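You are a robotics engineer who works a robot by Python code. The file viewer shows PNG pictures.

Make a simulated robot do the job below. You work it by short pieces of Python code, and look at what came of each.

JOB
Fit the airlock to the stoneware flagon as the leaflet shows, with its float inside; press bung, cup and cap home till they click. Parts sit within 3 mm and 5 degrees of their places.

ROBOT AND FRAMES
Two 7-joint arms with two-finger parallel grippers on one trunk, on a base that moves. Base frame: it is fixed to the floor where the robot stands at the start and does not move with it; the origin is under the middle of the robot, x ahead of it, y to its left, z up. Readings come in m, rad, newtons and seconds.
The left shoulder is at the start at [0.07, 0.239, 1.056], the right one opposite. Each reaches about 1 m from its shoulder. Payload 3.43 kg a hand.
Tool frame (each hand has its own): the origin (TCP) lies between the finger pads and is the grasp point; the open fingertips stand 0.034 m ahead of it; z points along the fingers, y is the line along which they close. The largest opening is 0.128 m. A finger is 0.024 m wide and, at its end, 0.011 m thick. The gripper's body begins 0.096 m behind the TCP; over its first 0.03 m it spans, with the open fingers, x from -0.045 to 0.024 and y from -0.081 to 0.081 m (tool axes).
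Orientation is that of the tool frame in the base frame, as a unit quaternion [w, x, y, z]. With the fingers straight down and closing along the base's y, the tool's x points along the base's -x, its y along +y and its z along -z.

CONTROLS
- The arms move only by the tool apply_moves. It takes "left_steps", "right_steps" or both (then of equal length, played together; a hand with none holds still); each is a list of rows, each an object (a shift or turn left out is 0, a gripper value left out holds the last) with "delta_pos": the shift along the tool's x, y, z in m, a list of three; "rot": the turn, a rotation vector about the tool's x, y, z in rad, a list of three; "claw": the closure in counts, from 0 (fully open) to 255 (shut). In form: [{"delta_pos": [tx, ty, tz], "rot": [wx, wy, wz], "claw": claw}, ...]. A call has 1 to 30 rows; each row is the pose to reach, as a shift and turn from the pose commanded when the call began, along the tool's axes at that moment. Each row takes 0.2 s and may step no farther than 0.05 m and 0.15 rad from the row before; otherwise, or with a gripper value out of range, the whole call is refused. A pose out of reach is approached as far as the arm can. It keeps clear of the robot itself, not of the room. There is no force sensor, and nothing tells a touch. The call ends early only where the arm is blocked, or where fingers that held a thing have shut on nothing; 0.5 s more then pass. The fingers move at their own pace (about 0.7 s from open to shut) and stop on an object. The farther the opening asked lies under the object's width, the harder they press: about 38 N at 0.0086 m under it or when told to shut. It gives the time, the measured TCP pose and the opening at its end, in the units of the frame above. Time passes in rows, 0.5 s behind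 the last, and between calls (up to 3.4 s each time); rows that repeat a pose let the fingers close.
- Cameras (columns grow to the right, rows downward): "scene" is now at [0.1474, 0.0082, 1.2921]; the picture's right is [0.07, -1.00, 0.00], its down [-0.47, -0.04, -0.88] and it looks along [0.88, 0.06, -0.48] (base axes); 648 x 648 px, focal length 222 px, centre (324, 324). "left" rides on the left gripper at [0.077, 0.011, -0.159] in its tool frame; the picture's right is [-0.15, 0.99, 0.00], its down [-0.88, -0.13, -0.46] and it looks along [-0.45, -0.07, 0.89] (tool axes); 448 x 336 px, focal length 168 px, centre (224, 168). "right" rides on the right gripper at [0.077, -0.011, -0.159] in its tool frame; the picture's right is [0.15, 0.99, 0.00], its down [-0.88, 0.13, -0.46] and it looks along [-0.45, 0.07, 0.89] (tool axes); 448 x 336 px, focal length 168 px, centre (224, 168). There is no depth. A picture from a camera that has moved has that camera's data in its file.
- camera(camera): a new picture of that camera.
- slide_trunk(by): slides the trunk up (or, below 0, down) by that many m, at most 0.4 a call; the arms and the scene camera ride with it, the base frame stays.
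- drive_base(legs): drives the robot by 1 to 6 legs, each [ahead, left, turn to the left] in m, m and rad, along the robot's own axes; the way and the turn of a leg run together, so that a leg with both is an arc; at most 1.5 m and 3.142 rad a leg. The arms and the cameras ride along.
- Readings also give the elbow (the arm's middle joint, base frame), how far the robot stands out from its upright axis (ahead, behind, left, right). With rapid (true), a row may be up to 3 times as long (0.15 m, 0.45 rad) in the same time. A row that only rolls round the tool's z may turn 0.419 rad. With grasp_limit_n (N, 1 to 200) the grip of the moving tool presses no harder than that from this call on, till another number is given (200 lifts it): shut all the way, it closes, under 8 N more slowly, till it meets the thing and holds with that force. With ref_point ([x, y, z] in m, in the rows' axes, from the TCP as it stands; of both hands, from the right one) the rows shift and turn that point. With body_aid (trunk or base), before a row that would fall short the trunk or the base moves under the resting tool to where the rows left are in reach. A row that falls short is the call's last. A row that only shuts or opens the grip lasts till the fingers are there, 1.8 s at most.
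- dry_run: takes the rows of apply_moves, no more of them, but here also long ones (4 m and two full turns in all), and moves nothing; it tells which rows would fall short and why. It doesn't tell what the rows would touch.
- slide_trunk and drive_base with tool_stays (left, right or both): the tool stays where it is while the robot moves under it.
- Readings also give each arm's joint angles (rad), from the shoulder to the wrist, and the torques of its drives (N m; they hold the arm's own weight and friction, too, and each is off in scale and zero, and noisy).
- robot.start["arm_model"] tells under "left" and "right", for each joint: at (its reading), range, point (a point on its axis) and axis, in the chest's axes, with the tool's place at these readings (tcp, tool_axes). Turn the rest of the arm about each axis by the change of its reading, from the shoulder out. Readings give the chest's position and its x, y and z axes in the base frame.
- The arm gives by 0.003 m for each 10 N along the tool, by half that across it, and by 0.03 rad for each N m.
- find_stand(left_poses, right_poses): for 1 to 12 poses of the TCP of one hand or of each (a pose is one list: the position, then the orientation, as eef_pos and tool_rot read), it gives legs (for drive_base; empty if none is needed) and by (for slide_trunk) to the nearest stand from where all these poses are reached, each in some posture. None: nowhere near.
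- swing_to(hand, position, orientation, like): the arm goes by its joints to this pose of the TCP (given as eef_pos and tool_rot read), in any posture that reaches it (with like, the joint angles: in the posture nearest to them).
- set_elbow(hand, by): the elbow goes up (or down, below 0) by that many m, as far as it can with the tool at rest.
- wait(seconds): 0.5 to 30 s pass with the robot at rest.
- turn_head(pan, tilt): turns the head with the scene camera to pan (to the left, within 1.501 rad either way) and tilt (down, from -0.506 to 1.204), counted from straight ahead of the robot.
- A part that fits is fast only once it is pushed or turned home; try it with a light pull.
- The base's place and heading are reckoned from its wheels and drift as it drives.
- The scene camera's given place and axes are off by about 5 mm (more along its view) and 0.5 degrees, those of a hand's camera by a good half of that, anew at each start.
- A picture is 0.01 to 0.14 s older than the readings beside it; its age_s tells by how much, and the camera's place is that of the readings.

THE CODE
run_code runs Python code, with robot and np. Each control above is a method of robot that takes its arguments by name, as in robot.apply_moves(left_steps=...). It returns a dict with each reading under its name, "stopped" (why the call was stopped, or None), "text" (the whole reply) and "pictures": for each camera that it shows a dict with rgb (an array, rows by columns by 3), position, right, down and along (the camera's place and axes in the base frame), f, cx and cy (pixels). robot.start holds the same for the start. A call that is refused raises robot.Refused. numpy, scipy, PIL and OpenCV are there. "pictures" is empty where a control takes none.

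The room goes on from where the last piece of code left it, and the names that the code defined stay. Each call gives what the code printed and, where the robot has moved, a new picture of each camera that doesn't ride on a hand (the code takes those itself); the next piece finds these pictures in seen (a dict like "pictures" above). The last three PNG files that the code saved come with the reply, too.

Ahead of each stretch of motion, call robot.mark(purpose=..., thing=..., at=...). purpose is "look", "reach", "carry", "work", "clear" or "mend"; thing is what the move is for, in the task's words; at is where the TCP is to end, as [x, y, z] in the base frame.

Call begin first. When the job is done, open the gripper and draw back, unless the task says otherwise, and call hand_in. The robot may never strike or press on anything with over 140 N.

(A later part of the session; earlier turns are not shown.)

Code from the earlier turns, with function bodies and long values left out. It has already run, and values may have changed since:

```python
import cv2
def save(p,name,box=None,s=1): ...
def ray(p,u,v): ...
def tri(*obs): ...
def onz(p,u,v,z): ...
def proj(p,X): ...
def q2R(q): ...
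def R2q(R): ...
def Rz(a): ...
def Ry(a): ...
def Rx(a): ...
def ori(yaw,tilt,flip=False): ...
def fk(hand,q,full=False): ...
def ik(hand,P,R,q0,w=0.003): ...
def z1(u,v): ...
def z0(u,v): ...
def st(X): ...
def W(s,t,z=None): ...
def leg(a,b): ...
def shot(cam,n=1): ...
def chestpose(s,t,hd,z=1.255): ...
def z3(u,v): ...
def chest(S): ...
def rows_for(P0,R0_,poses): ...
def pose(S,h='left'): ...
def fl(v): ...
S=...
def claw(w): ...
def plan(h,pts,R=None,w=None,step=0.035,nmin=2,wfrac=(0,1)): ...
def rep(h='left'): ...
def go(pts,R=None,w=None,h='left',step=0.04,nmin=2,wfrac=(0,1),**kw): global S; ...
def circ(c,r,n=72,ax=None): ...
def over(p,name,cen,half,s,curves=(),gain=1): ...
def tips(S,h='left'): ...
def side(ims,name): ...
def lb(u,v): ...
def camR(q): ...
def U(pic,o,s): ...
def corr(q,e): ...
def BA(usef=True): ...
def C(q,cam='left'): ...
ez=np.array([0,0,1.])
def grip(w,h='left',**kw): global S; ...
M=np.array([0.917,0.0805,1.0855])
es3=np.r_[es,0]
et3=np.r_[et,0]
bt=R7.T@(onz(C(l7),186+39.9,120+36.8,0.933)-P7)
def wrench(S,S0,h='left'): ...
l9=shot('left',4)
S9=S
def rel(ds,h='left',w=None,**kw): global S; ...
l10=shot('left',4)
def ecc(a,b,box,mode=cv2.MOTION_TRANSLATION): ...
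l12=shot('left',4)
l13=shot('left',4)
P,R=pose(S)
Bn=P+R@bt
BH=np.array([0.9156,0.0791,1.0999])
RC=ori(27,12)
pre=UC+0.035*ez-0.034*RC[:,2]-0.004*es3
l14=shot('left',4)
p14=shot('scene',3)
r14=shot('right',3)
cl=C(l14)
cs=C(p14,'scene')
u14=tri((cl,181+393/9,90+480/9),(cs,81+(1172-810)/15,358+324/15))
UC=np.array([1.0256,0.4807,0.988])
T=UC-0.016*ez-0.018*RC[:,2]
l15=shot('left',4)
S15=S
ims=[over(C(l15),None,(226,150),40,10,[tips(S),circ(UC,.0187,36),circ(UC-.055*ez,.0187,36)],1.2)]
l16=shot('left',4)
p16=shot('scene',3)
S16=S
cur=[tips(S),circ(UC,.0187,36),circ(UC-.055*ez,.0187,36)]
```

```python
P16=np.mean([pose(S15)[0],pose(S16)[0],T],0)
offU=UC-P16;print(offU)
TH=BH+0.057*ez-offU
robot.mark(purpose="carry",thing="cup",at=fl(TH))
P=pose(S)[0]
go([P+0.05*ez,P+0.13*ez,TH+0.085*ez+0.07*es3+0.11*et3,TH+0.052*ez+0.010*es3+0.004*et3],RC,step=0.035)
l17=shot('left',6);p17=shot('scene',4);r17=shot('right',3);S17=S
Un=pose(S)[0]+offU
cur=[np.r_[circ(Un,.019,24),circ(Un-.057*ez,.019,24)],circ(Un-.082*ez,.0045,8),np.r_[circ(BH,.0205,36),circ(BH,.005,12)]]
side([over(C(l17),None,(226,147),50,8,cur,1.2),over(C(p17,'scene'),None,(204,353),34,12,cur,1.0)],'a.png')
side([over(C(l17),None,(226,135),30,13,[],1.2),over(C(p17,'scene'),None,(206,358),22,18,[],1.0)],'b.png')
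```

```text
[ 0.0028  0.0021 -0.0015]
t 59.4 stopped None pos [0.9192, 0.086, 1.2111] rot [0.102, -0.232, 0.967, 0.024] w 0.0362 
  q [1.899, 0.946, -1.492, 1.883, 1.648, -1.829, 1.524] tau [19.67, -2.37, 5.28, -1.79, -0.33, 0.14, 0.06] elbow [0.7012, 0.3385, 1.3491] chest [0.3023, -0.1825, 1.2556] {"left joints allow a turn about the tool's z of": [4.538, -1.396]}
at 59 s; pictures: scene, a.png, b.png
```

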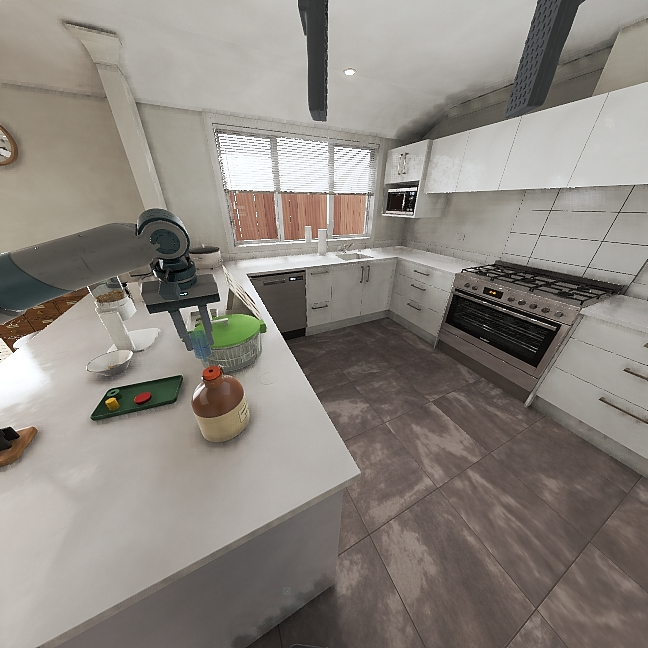

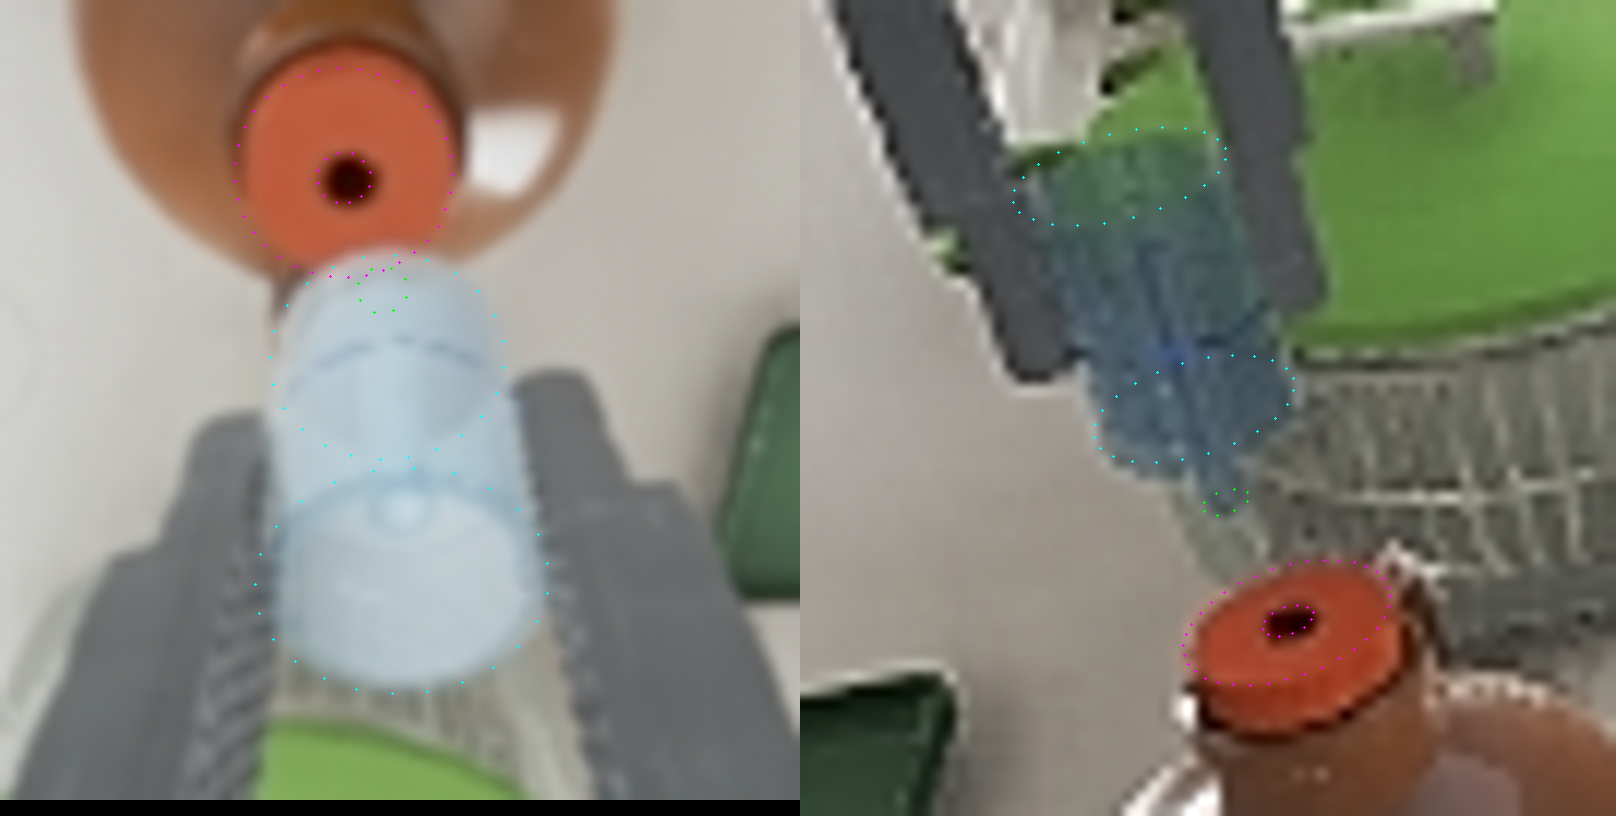

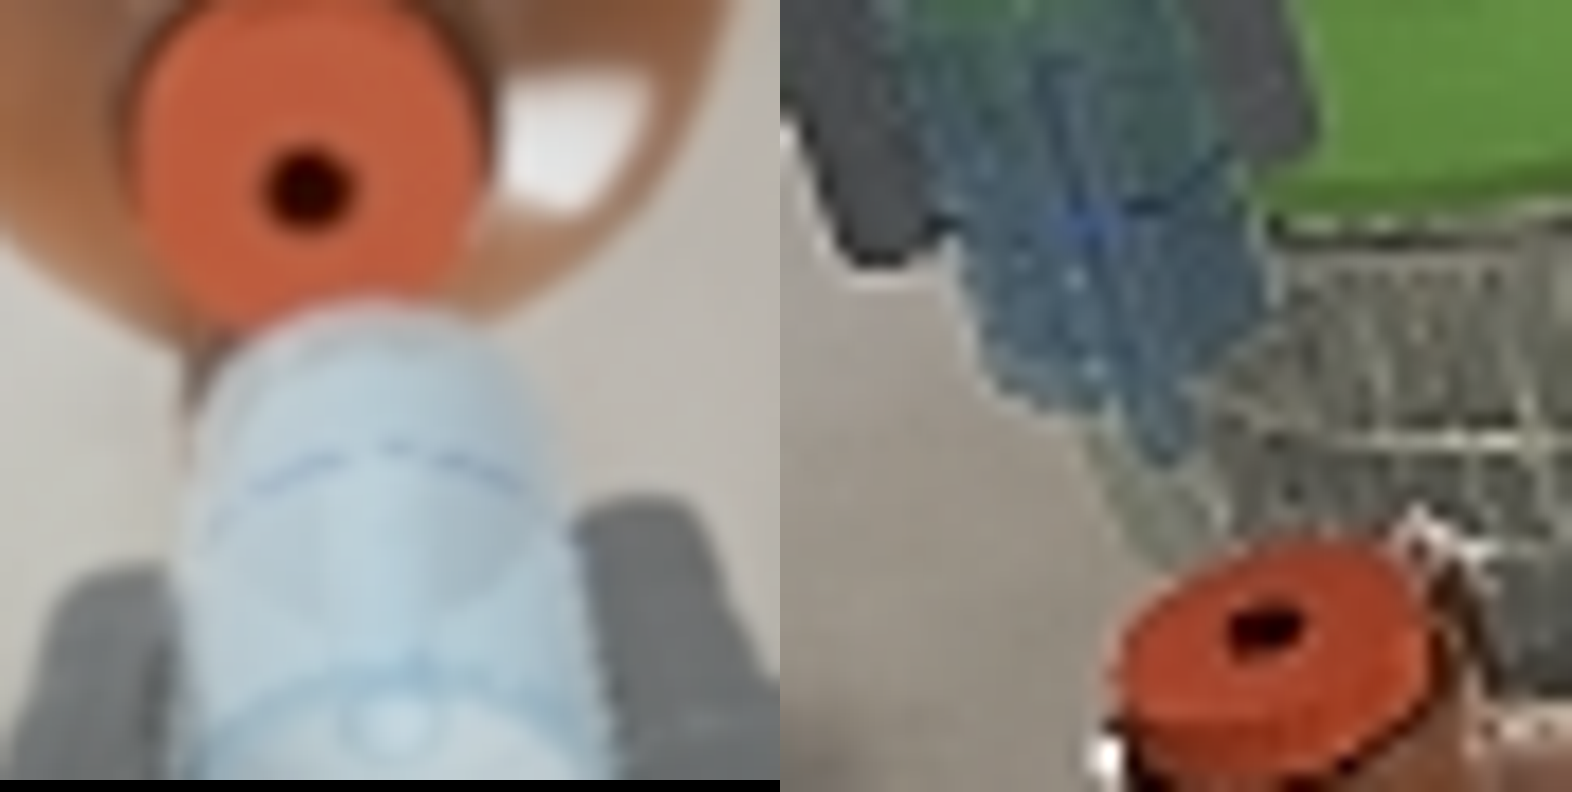

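```python
d=BH-Un+0.0008*es3-0.00025*et3;dz=BH[2]+0.082+0.002-Un[2];print(d,dz)
dxy=np.array([d[0],d[1],0])
rel([0.35*dxy+0.15*dz*ez,0.8*dxy+0.42*dz*ez,dxy+0.7*dz*ez,dxy+0.9*dz*ez,dxy+dz*ez])
l18=shot('left',6);p18=shot('scene',4);S18=S
Un=pose(S)[0]+offU;print(Un,wrench(S,S17))
cur=[np.r_[circ(Un,.019,24),circ(Un-.057*ez,.019,24)],circ(Un-.082*ez,.0045,8),np.r_[circ(BH,.0205,36),circ(BH,.005,12)]]
side([over(C(l18),None,(226,147),40,10,cur,1.0),over(C(p18,'scene'),None,(208,364),22,18,cur,1.0)],'a.png')
side([over(C(l18),None,(226,135),30,13,[],0.7),over(C(p18,'scene'),None,(210,368),14,28,[],1.0)],'b.png')
```

```text
[-0.0056 -0.0089 -0.1097] -0.025664447728930506
t 60.8 stopped None pos [0.9123, 0.0767, 1.1841] rot [0.102, -0.232, 0.967, 0.024] w 0.0362 
  q [1.857, 0.949, -1.501, 1.934, 1.621, -1.794, 1.569] tau [20.01, -1.49, 5.59, -1.27, -0.27, 0.12, 0.11] elbow [0.7012, 0.3385, 1.3347] chest [0.3023, -0.1824, 1.2556] {"left joints allow a turn about the tool's z of": [4.538, -1.396]}
[0.9151 0.0788 1.1826] [-0.8  0.1  0.7]
at 61 s; pictures: scene, a.png, b.png
```

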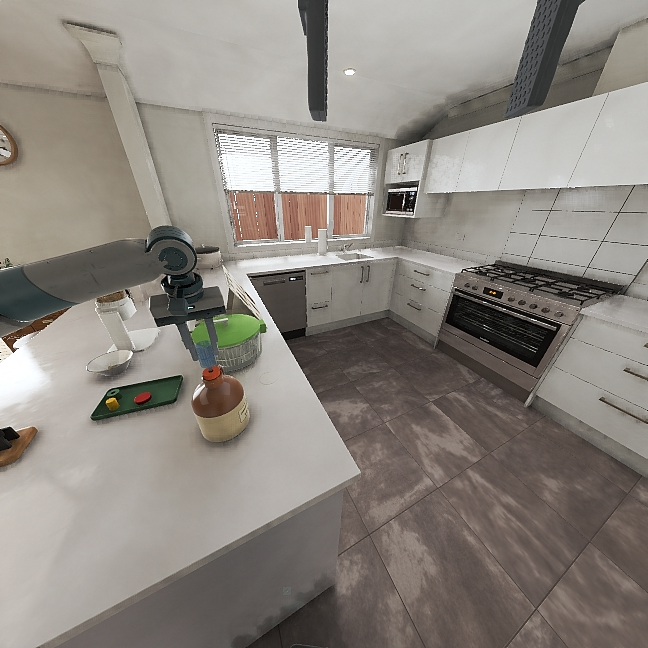

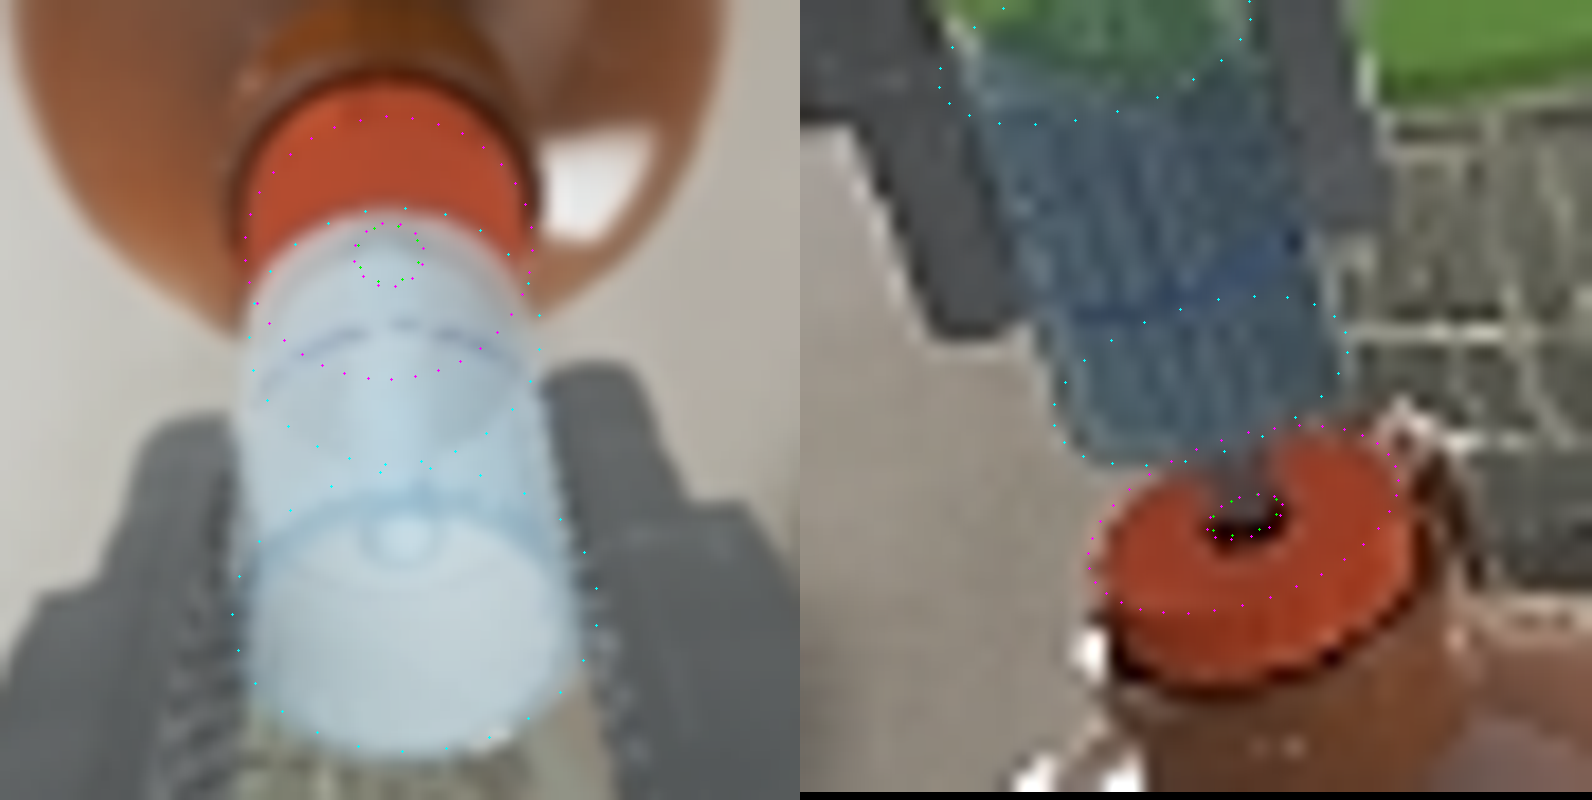

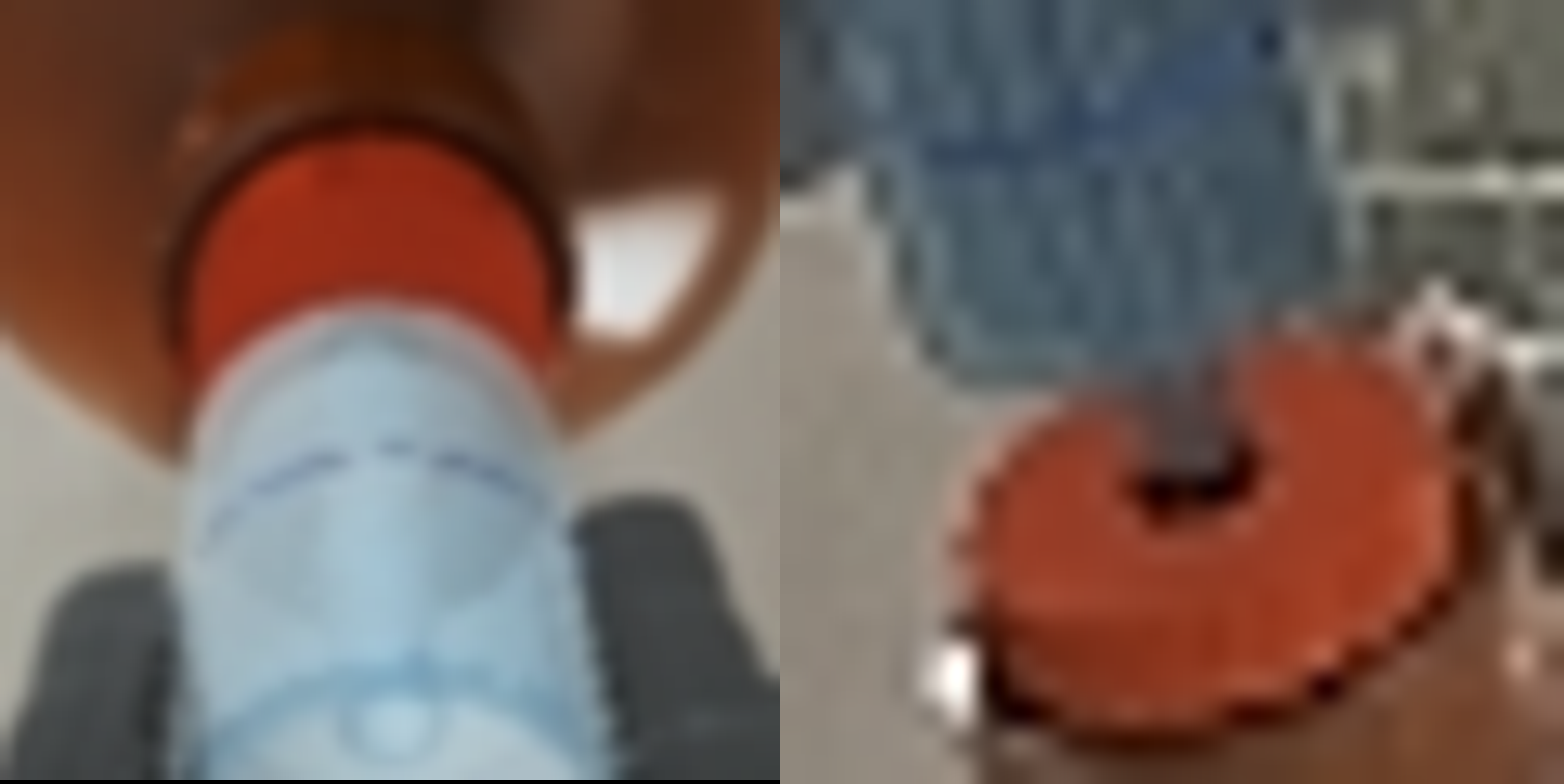

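```python
robot.mark(purpose="work",thing="cup",at=fl(TH))
rel([-0.003,-0.007,-0.011,-0.014])
f_=wrench(S,S18);print(f_);S19=S
if f_[2]>-8:
    rel([-0.004,-0.008,-0.012,-0.016,-0.019,-0.022]);print(wrench(S,S18))
l20=shot('left',6);p20=shot('scene',4);S20=S
Un=pose(S)[0]+offU;print(Un)
cur=[np.r_[circ(Un,.019,24),circ(Un-.057*ez,.019,24)],np.r_[circ(BH,.0205,36)]]
side([over(C(l20),None,(226,147),40,10,cur,1.0),over(C(p20,'scene'),None,(208,364),22,18,cur,1.0)],'a.png')
```

```text
t 61.9 stopped None pos [0.9098, 0.077, 1.1699] rot [0.101, -0.232, 0.967, 0.024] w 0.0362 
  q [1.834, 0.956, -1.508, 1.948, 1.604, -1.777, 1.576] tau [19.57, -1.27, 5.33, -1.46, -0.69, 0.36, 0.12] elbow [0.6997, 0.3408, 1.3298] chest [0.3019, -0.1824, 1.2556] {"left joints allow a turn about the tool's z of": [4.538, -1.396]}
[ 2.1  0.  -1.3]
t 63.3 stopped None pos [0.9104, 0.0776, 1.1603] rot [0.104, -0.231, 0.967, 0.025] w 0.0362 
  q [1.812, 0.96, -1.51, 1.958, 1.58, -1.761, 1.58] tau [6.9, -2.32, -0.2, -0.18, 1.1, 0.93, 0.11] elbow [0.7009, 0.3416, 1.3202] chest [0.2982, -0.183, 1.2567] {"left joints allow a turn about the tool's z of": [4.538, -1.396]}
[  0.7  -3.4 -21. ]
[0.9132 0.0797 1.1588]
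at 63 s; pictures: scene, a.png
```

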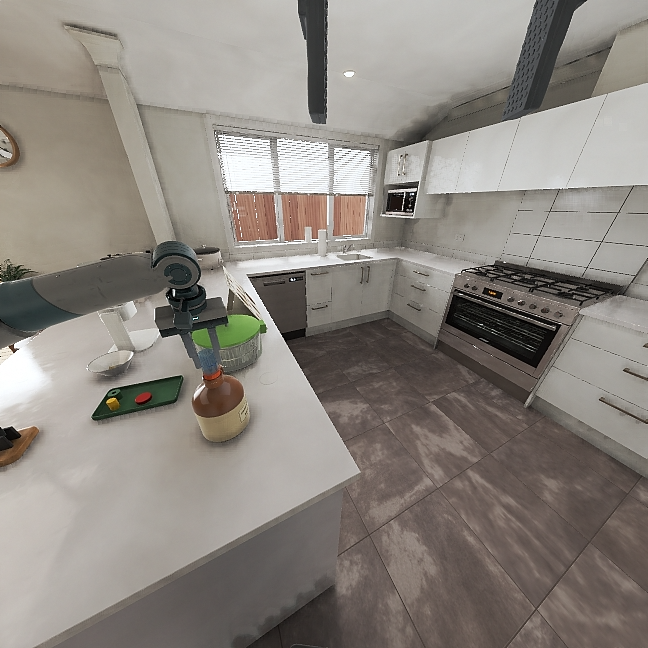

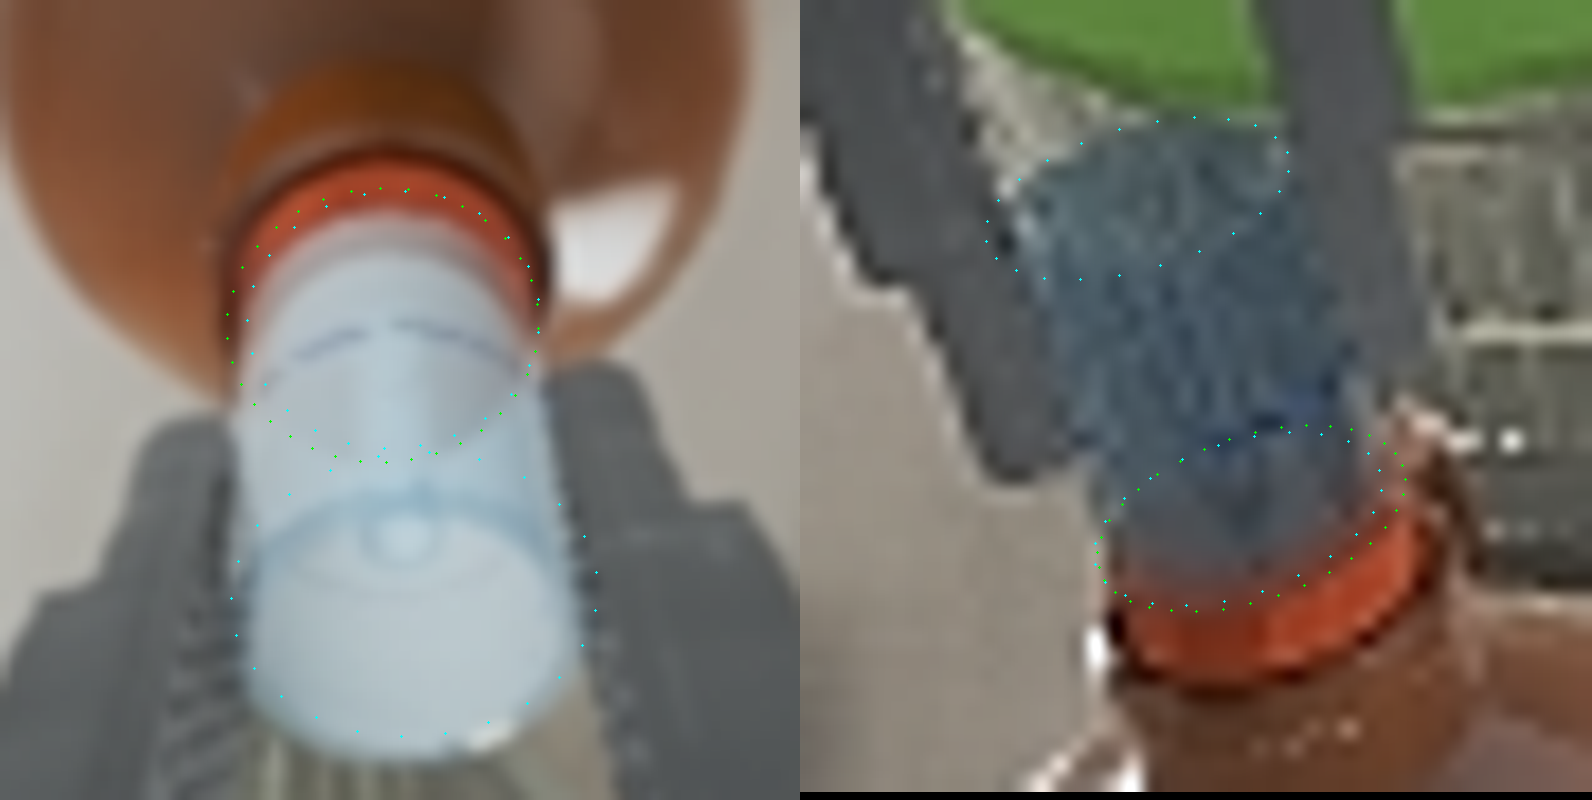

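```python
rel([-0.0035,-0.007])
l21=shot('left',6);S21=S
print(wrench(S,S18),'cup',ecc(l20,l21,(214,152,240,185)),'neck',ecc(l20,l21,(212,112,238,126)),'flagon',ecc(l20,l21,(180,70,270,112),cv2.MOTION_AFFINE))
print('ref 24mm neck',ecc(l20,l18,(180,70,270,112),cv2.MOTION_AFFINE))
```

```text
t 63.9 stopped None pos [0.9103, 0.0775, 1.1602] rot [0.107, -0.233, 0.966, 0.025] w 0.0362 
  q [1.808, 0.96, -1.508, 1.958, 1.573, -1.761, 1.583] tau [0.05, -2.55, -3.34, 1.33, 2.41, 1.48, 0.11] elbow [0.7005, 0.3405, 1.3218] chest [0.2959, -0.1839, 1.2555] {"left joints allow a turn about the tool's z of": [4.538, -1.396]}
[ -1.1  -6.4 -32.2] cup (array([0.06, 0.08]), 1.0, 0.993) neck (array([ 0.04, -0.2 ]), 1.0, 0.984) flagon (array([ 0.05, -0.26]), 1.0072, 0.999)
ref 24mm neck (array([-0.2, -4.2]), 0.9372, 0.998)
at 64 s; pictures: scene
```

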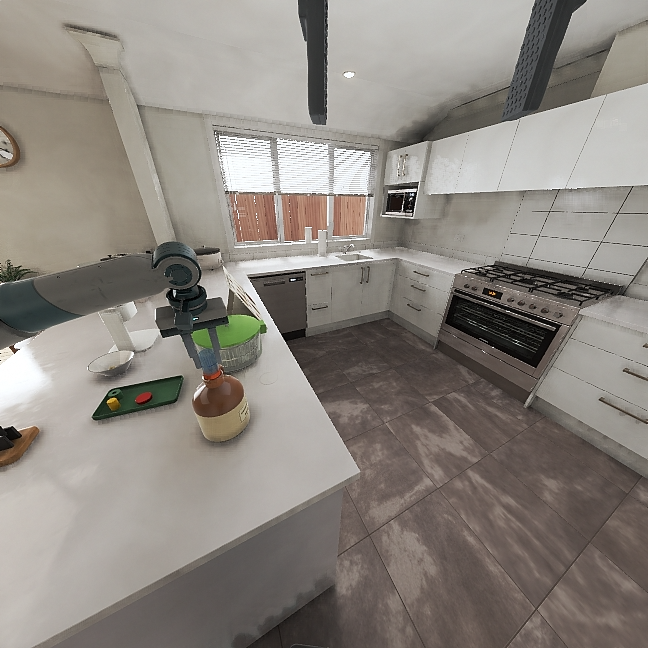

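```python
rel([0.007,0.014,0.019,0.022,0.0238])
l22=shot('left',6);p22=shot('scene',4);S22=S
print(wrench(S,S18),'cup',ecc(l20,l22,(214,152,240,185)),'neck',ecc(l20,l22,(212,112,238,126)),'flagon',ecc(l20,l22,(180,70,270,112),cv2.MOTION_AFFINE))
side([over(C(l22),None,(226,147),40,10,[],1.0),over(C(p22,'scene'),None,(208,364),22,18,[],1.0)],'a.png')
```

```text
t 65.4 stopped None pos [0.9122, 0.0767, 1.1651] rot [0.101, -0.232, 0.967, 0.026] w 0.036 
  q [1.836, 0.958, -1.524, 1.951, 1.599, -1.765, 1.578] tau [21.61, -1.99, 5.99, -1.35, -0.52, 0.32, 0.1] elbow [0.7019, 0.34, 1.3275] chest [0.3016, -0.181, 1.2538] {"left joints allow a turn about the tool's z of": [4.538, -1.396]}
[ 0.9 -0.5  1.7] cup (array([0.25, 0.06]), 1.0, 0.98) neck (array([-0.21, -1.21]), 1.0, 0.881) flagon (array([-0.19, -0.82]), 0.9879, 0.999)
at 65 s; pictures: scene, a.png
```

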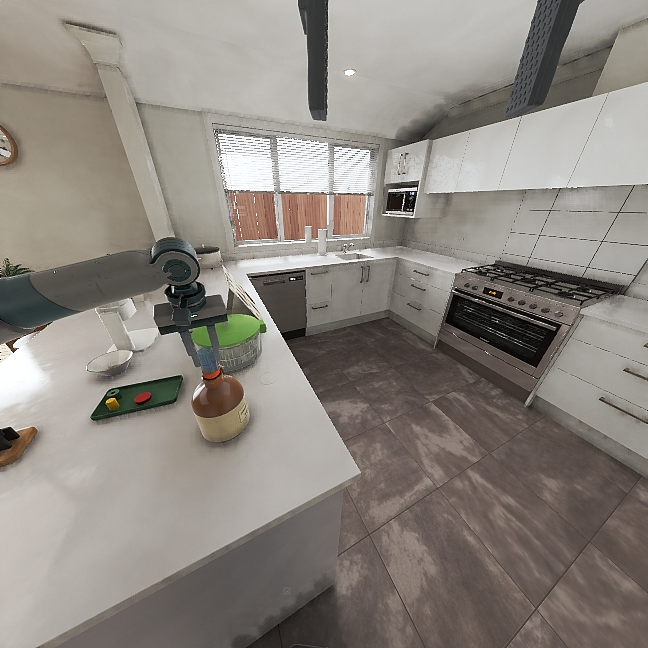

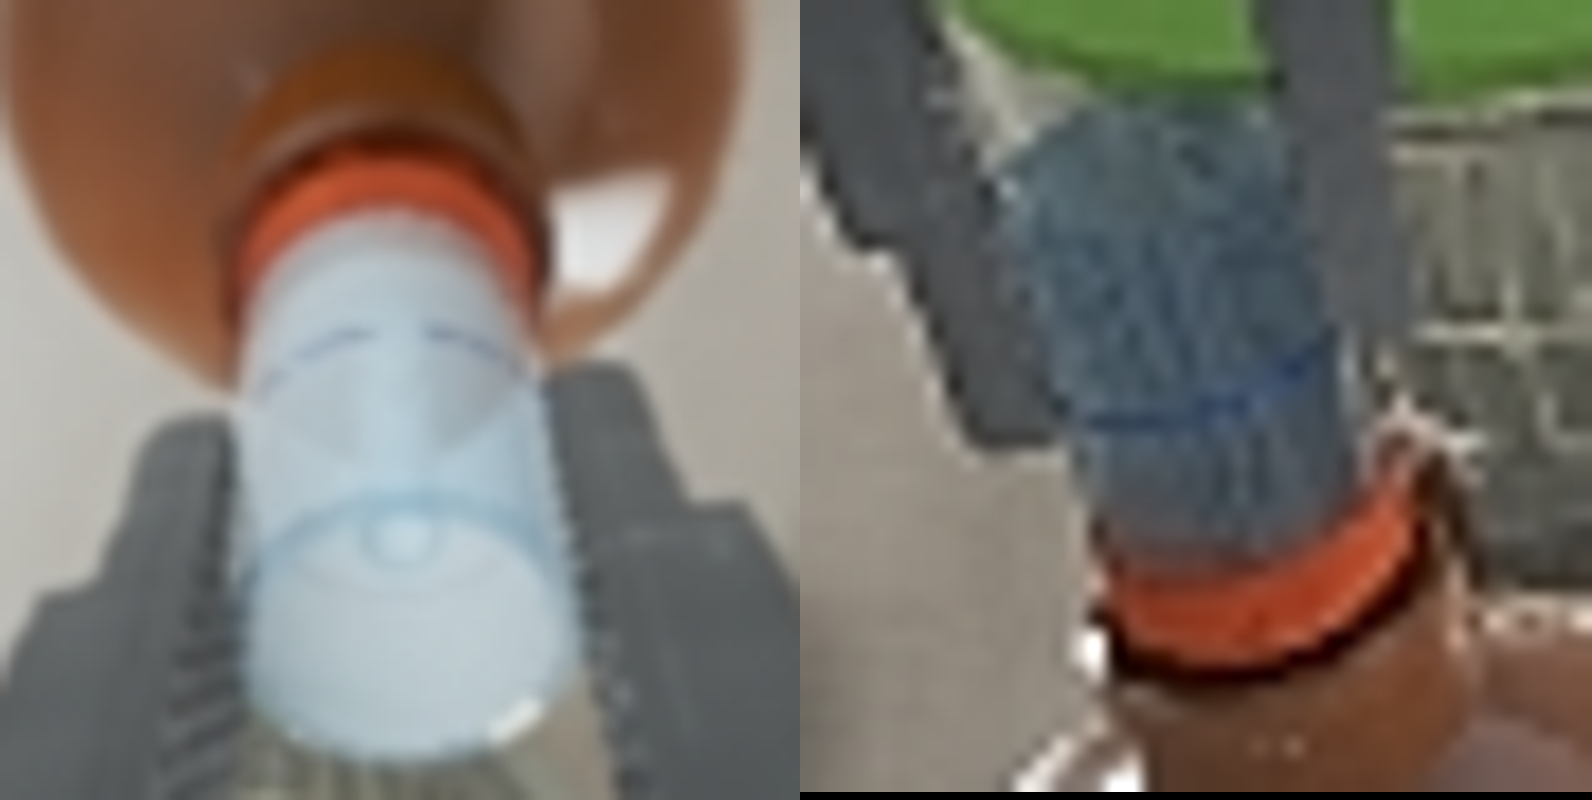

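```python
cur=[np.r_[circ(BH,.0205,36)],circ(BH-.013*ez,.0205,36),circ(M,.0245,36)]
side([over(C(q,'scene'),None,(212,375),15,18,cur,1.3) for q in (p18,p20,p22)],'a.png')
side([over(C(q),None,(225,132),22,12,[],1.3) for q in (l20,l21,l22)],'b.png')
for q in (l20,l21,l22): print(q['rgb'][110:136,223:227].mean(1).round().astype(int).T)
r22=shot('right',3);side([over(C(q,'right'),None,(303,174),15,22,[],1.3) for q in (r14,r22)],'c.png')
```

```text
[[ 80  80  82  82  86  90  91  92  94  98  97  85  84 121 155 164 156 154
  165 169 162 159 168 178 178 175]
 [ 52  51  49  46  46  48  48  48  51  57  58  42  31  49  67  69  67  82
  118 144 150 154 169 185 188 187]
 [ 36  35  30  22  18  17  16  18  23  33  36  23  11  26  41  42  43  65
  108 140 148 153 171 188 193 192]]
[[ 84  85  86  87  90  93  94  96  98 100  97  82  84 120 150 157 150 156
  173 175 166 165 176 184 183 181]
 [ 54  54  51  48  49  49  50  51  54  58  57  40  30  49  64  65  64  88
  130 152 155 160 178 192 194 193]
 [ 38  36  30  22  19  18  18  20  26  34  36  20  10  26  38  38  42  72
  122 148 154 160 179 196 199 199]]
[[ 86  89  93  97  98  99  99  99  96  84  72  76 103 145 170 173 164 163
  173 172 168 170 176 181 180 178]
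 [ 52  50  50  52  52  53  54  58  56  44  29  23  36  61  72  72  72  92
  130 150 159 167 180 190 193 192]
 [ 32  25  20  19  18  21  25  32  34  24  10   4  13  34  44  43  47  76
  121 146 157 167 183 195 198 198]]
at 65 s; pictures: a.png, b.png, c.png
```

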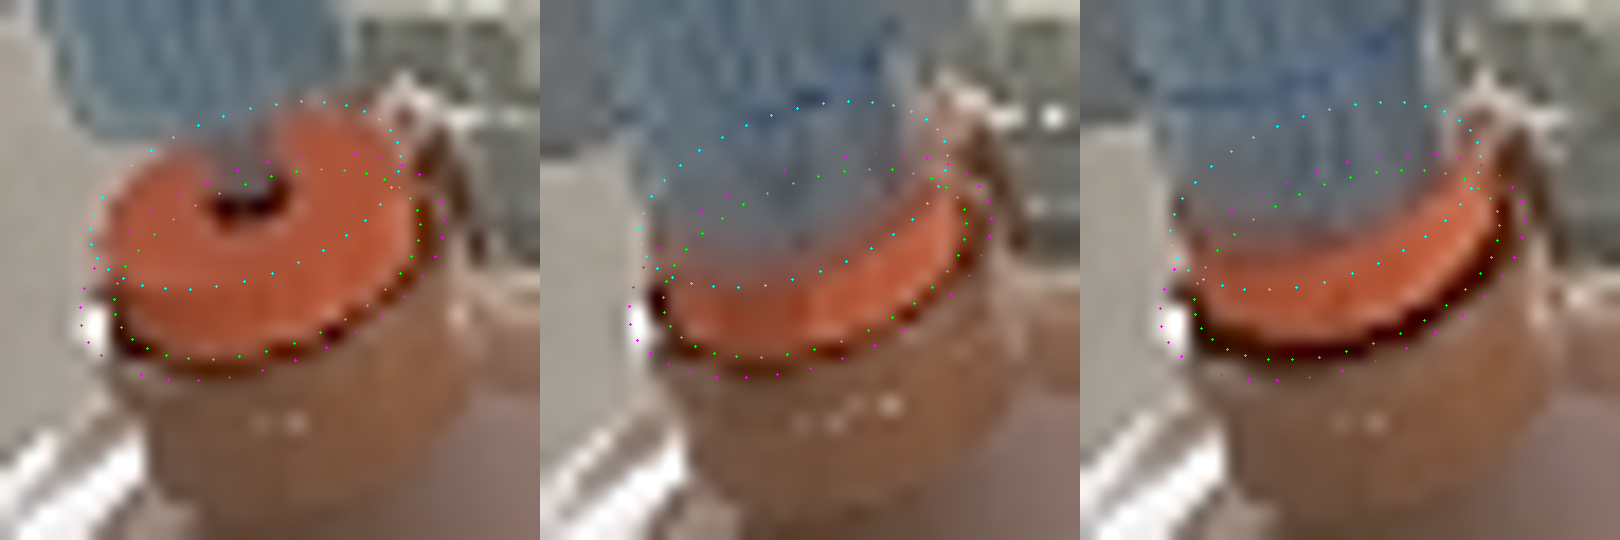

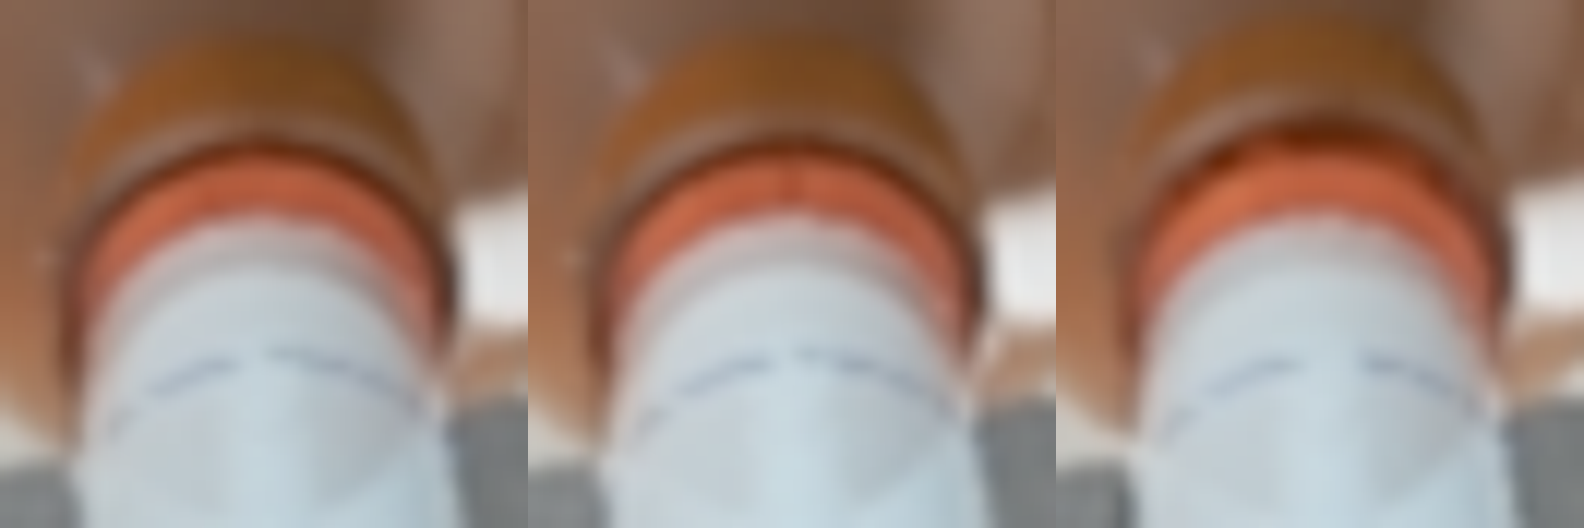

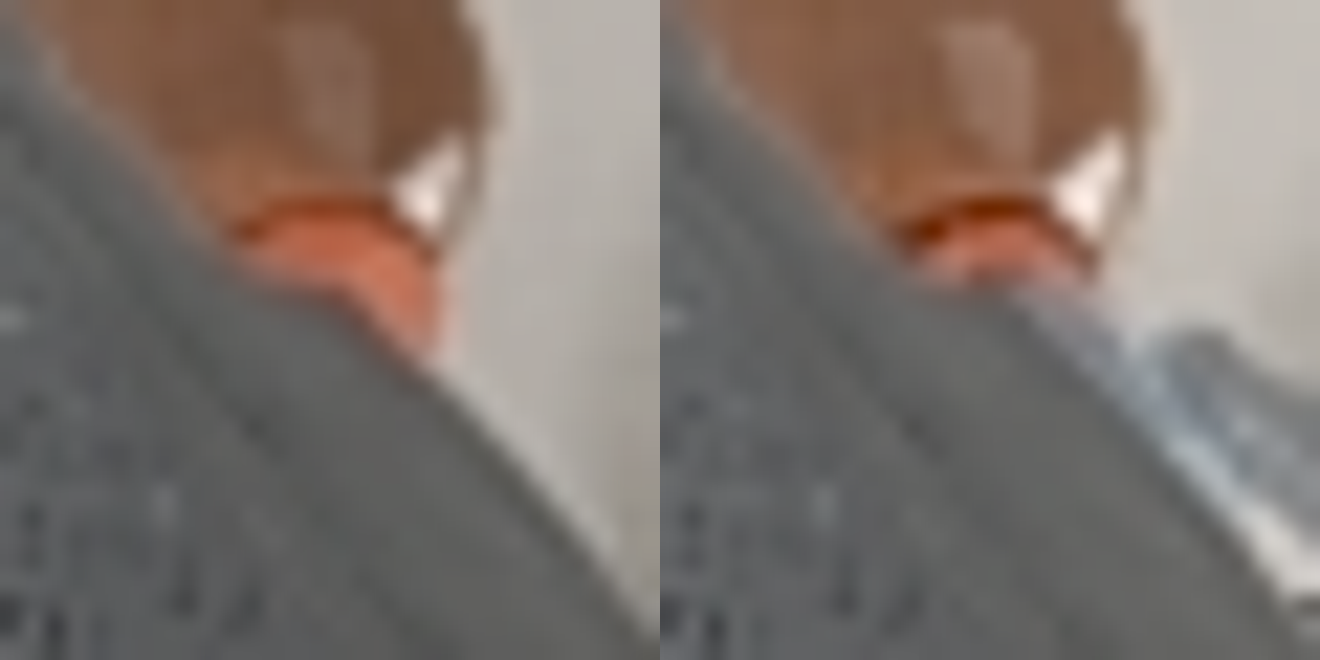

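```python
robot.mark(purpose="work",thing="bung",at=[0.911,0.077,1.160])
rel([0.005,0.013,0.021,0.026])
l23=shot('left',6);p23=shot('scene',4);S23=S
print(wrench(S,S18),'cup',ecc(l20,l23,(214,152,240,185)),'flagon vs l18',ecc(l18,l23,(180,66,270,108),cv2.MOTION_AFFINE))
Bn=BH+pose(S)[0]-pose(S20)[0]
cur=[np.r_[circ(Bn,.0205,36)],circ(Bn-.013*ez,.0205,36),np.r_[circ(M,.0245,36),circ(M,.0145,24)]]
side([over(C(l23),None,(226,137),40,10,cur,1.2),over(C(p23,'scene'),None,(208,364),22,18,cur,1.2)],'a.png')
```

```text
t 66.7 stopped None pos [0.9133, 0.0778, 1.1909] rot [0.101, -0.232, 0.967, 0.025] w 0.036 
  q [1.869, 0.948, -1.499, 1.925, 1.63, -1.803, 1.564] tau [20.69, -2.58, 5.78, -1.68, -0.14, 0.01, 0.05] elbow [0.7018, 0.3393, 1.3383] chest [0.3018, -0.181, 1.2537] {"left joints allow a turn about the tool's z of": [4.538, -1.396]}
[-0.5 -0.2  1.2] cup (array([0.28, 0.1 ]), 1.0, 0.982) flagon vs l18 (array([-0.34, -1.02]), 0.9886, 0.999)
at 67 s; pictures: scene, a.png
```

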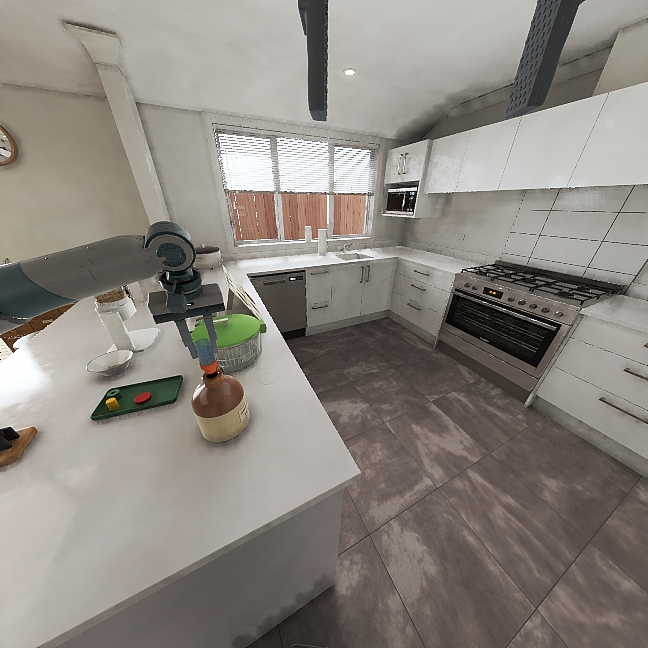

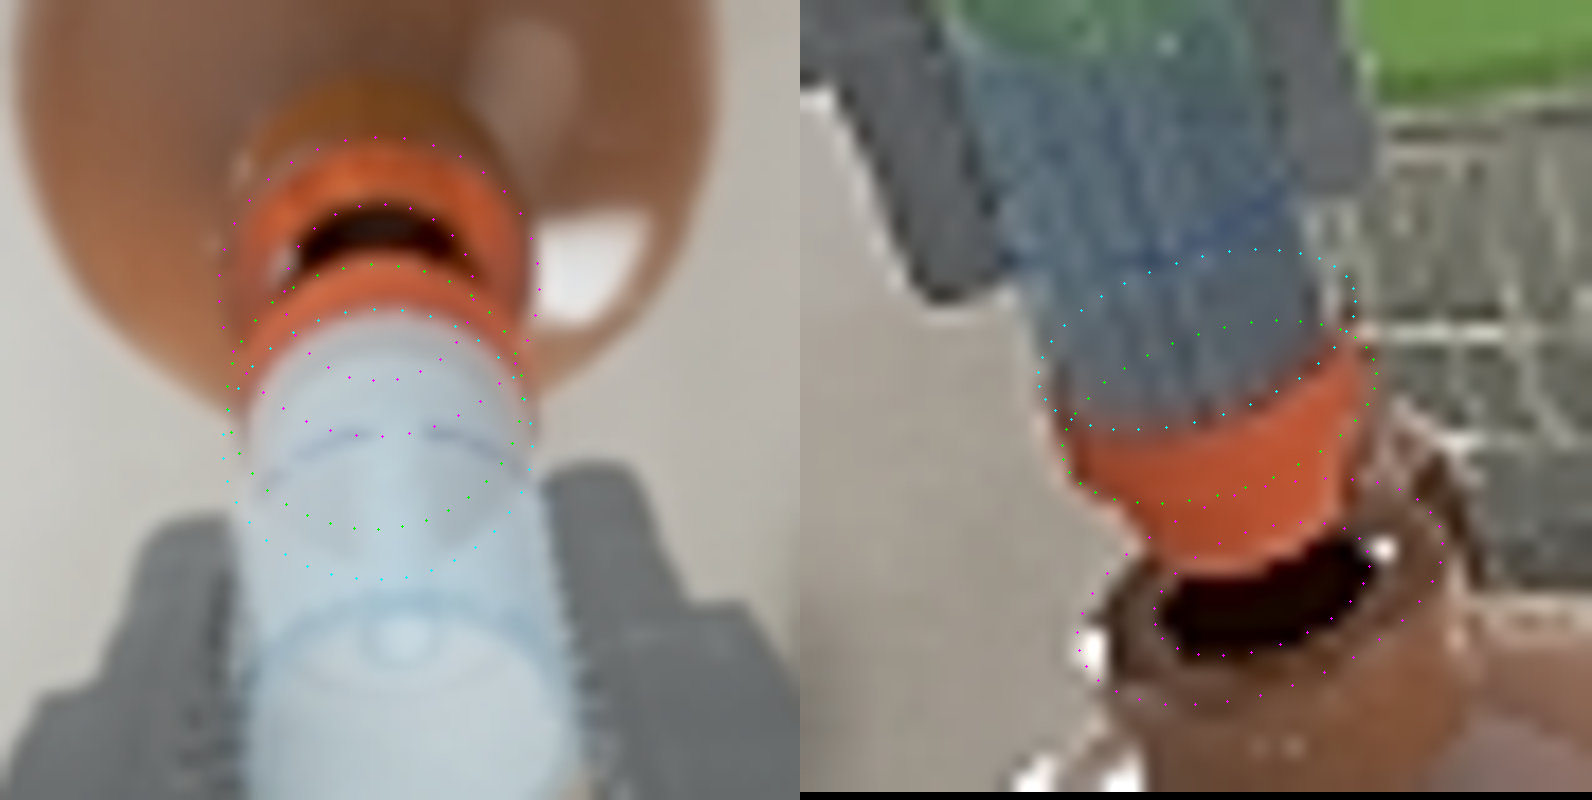

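```python
rel([-0.006,-0.014,-0.022,-0.027,-0.0305,[0,0.0002,-0.0335],[0,0.0005,-0.037]])
l24=shot('left',6);S24=S
print(wrench(S,S18),'cup',ecc(l20,l24,(214,152,240,185)),'neck',ecc(l20,l24,(212,112,238,126)),'flagon',ecc(l20,l24,(180,70,270,112),cv2.MOTION_AFFINE))
```

```text
t 68.4 stopped None pos [0.9119, 0.0771, 1.1601] rot [0.106, -0.231, 0.967, 0.025] w 0.036 
  q [1.815, 0.963, -1.511, 1.963, 1.58, -1.759, 1.583] tau [13.64, -1.2, 2.76, -0.67, 0.41, 0.43, 0.06] elbow [0.7002, 0.3413, 1.3238] chest [0.3001, -0.1825, 1.2561] {"left joints allow a turn about the tool's z of": [4.538, -1.396]}
[  0.1  -1.1 -10.2] cup (array([0.2 , 0.15]), 1.0, 0.994) neck (array([-0.09, -0.25]), 1.0, 0.967) flagon (array([ 0.14, -0.38]), 1.0004, 0.999)
at 68 s; pictures: scene
```

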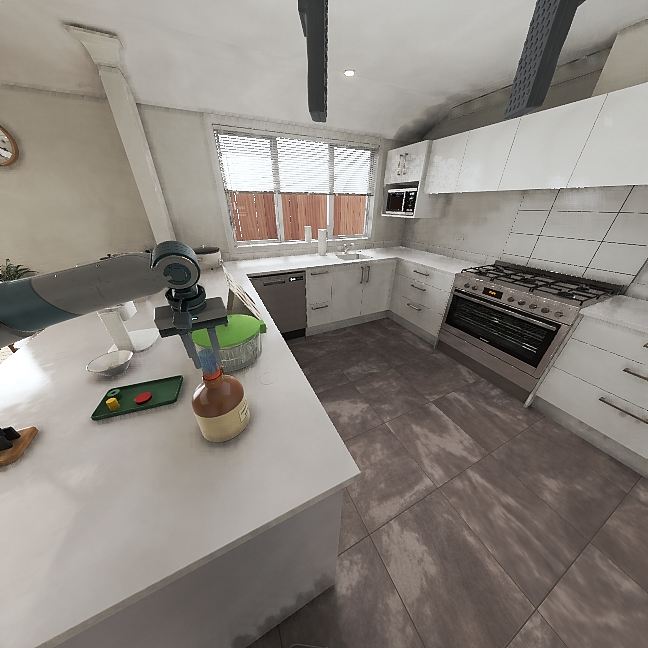

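```python
rel([[0.0001,0.0005,-0.0037],[0.0002,0.001,-0.0074]])
l25=shot('left',6);S25=S
print(wrench(S,S18),'cup',ecc(l20,l25,(214,152,240,185)),'neck',ecc(l20,l25,(212,112,238,126)),'flagon',ecc(l20,l25,(180,70,270,112),cv2.MOTION_AFFINE))
side([over(C(q),None,(225,132),22,12,[],1.3) for q in (l20,l24,l25)],'b.png')
for q in (l20,l24,l25): print(q['rgb'][114:132,223:227,0].mean(1).round().astype(int).T)
```

```text
t 69.1 stopped None pos [0.9115, 0.0771, 1.1601] rot [0.107, -0.232, 0.967, 0.024] w 0.036 
  q [1.81, 0.963, -1.51, 1.96, 1.576, -1.758, 1.578] tau [5.27, -0.97, -1.5, -0.43, 0.85, 0.43, 0.04] elbow [0.7006, 0.3392, 1.3234] chest [0.2978, -0.1834, 1.2559] {"left joints allow a turn about the tool's z of": [4.538, -1.396]}
[  1.4  -0.7 -24. ] cup (array([0.06, 0.15]), 1.0, 0.994) neck (array([ 0.02, -0.11]), 1.0, 0.984) flagon (array([ 0.26, -0.24]), 1.0031, 1.0)
[ 86  90  91  92  94  98  97  85  84 121 155 164 156 154 165 169 162 159]
[ 90  93  94  96  98 101  96  77  81 120 150 157 149 153 168 170 163 161]
[ 91  94  94  96  98 102  99  83  84 120 150 157 150 154 172 176 169 167]
at 69 s; pictures: scene, b.png
```

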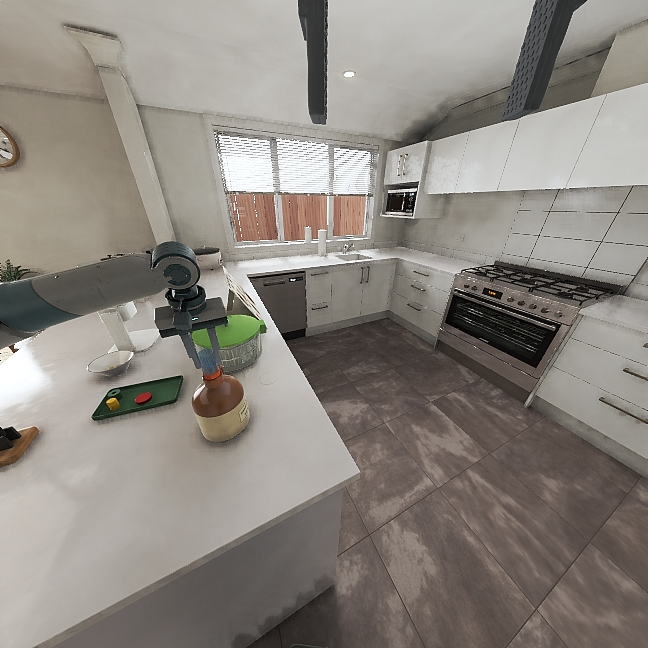

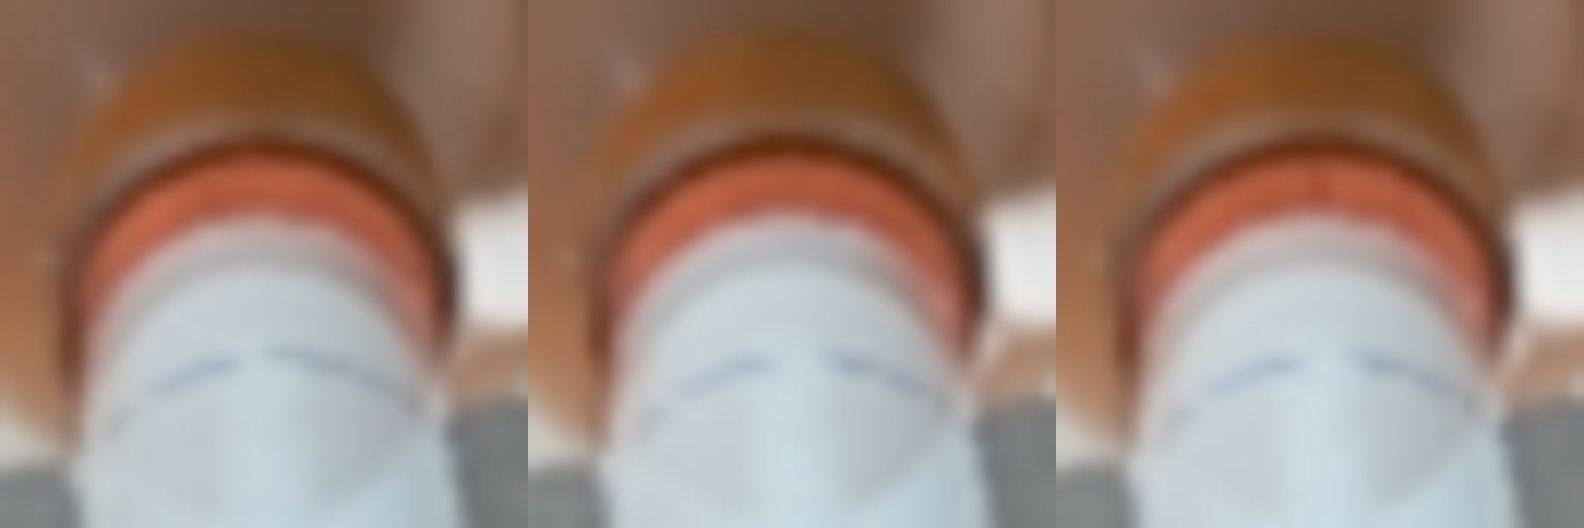

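```python
rel([[-0.0001,-0.0004,0.004],[-0.0002,-0.0008,0.008],[-0.0003,-0.0012,0.0115],[-0.0003,-0.0014,0.014],[-0.0003,-0.0015,0.0153],[-0.0003,-0.0015,0.016]])
l26=shot('left',6);p26=shot('scene',4);S26=S
print(wrench(S,S18),wrench(S,S22),'cup',ecc(l25,l26,(214,152,240,185)),'neck',ecc(l25,l26,(212,112,238,126)),'flagon',ecc(l25,l26,(180,70,270,112),cv2.MOTION_AFFINE))
side([over(C(q),None,(225,132),22,12,[],1.3) for q in (l25,l26,l22)],'b.png')
for q in (l25,l26,l22): print(q['rgb'][114:132,223:227,0].mean(1).round().astype(int).T)
```

```text
t 70.7 stopped None pos [0.9129, 0.0767, 1.1623] rot [0.099, -0.231, 0.968, 0.026] w 0.036 
  q [1.815, 0.958, -1.504, 1.953, 1.592, -1.77, 1.578] tau [21.56, -1.01, 6.0, -1.39, -0.82, 0.38, 0.1] elbow [0.7041, 0.3436, 1.3245] chest [0.3026, -0.1812, 1.2546] {"left joints allow a turn about the tool's z of": [4.538, -1.396]}
[2.  0.1 1.4] [ 1.1  0.6 -0.3] cup (array([ 0.14, -0.08]), 1.0, 0.986) neck (array([-0.13, -0.55]), 1.0, 0.934) flagon (array([-0.33,  0.05]), 0.9875, 0.999)
[ 91  94  94  96  98 102  99  83  84 120 150 157 150 154 172 176 169 167]
[ 93  95  96  99 104 100  84  72  91 134 164 170 163 162 175 176 170 172]
[ 98  99  99  99  96  84  72  76 103 145 170 173 164 163 173 172 168 170]
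at 71 s; pictures: scene, b.png
```

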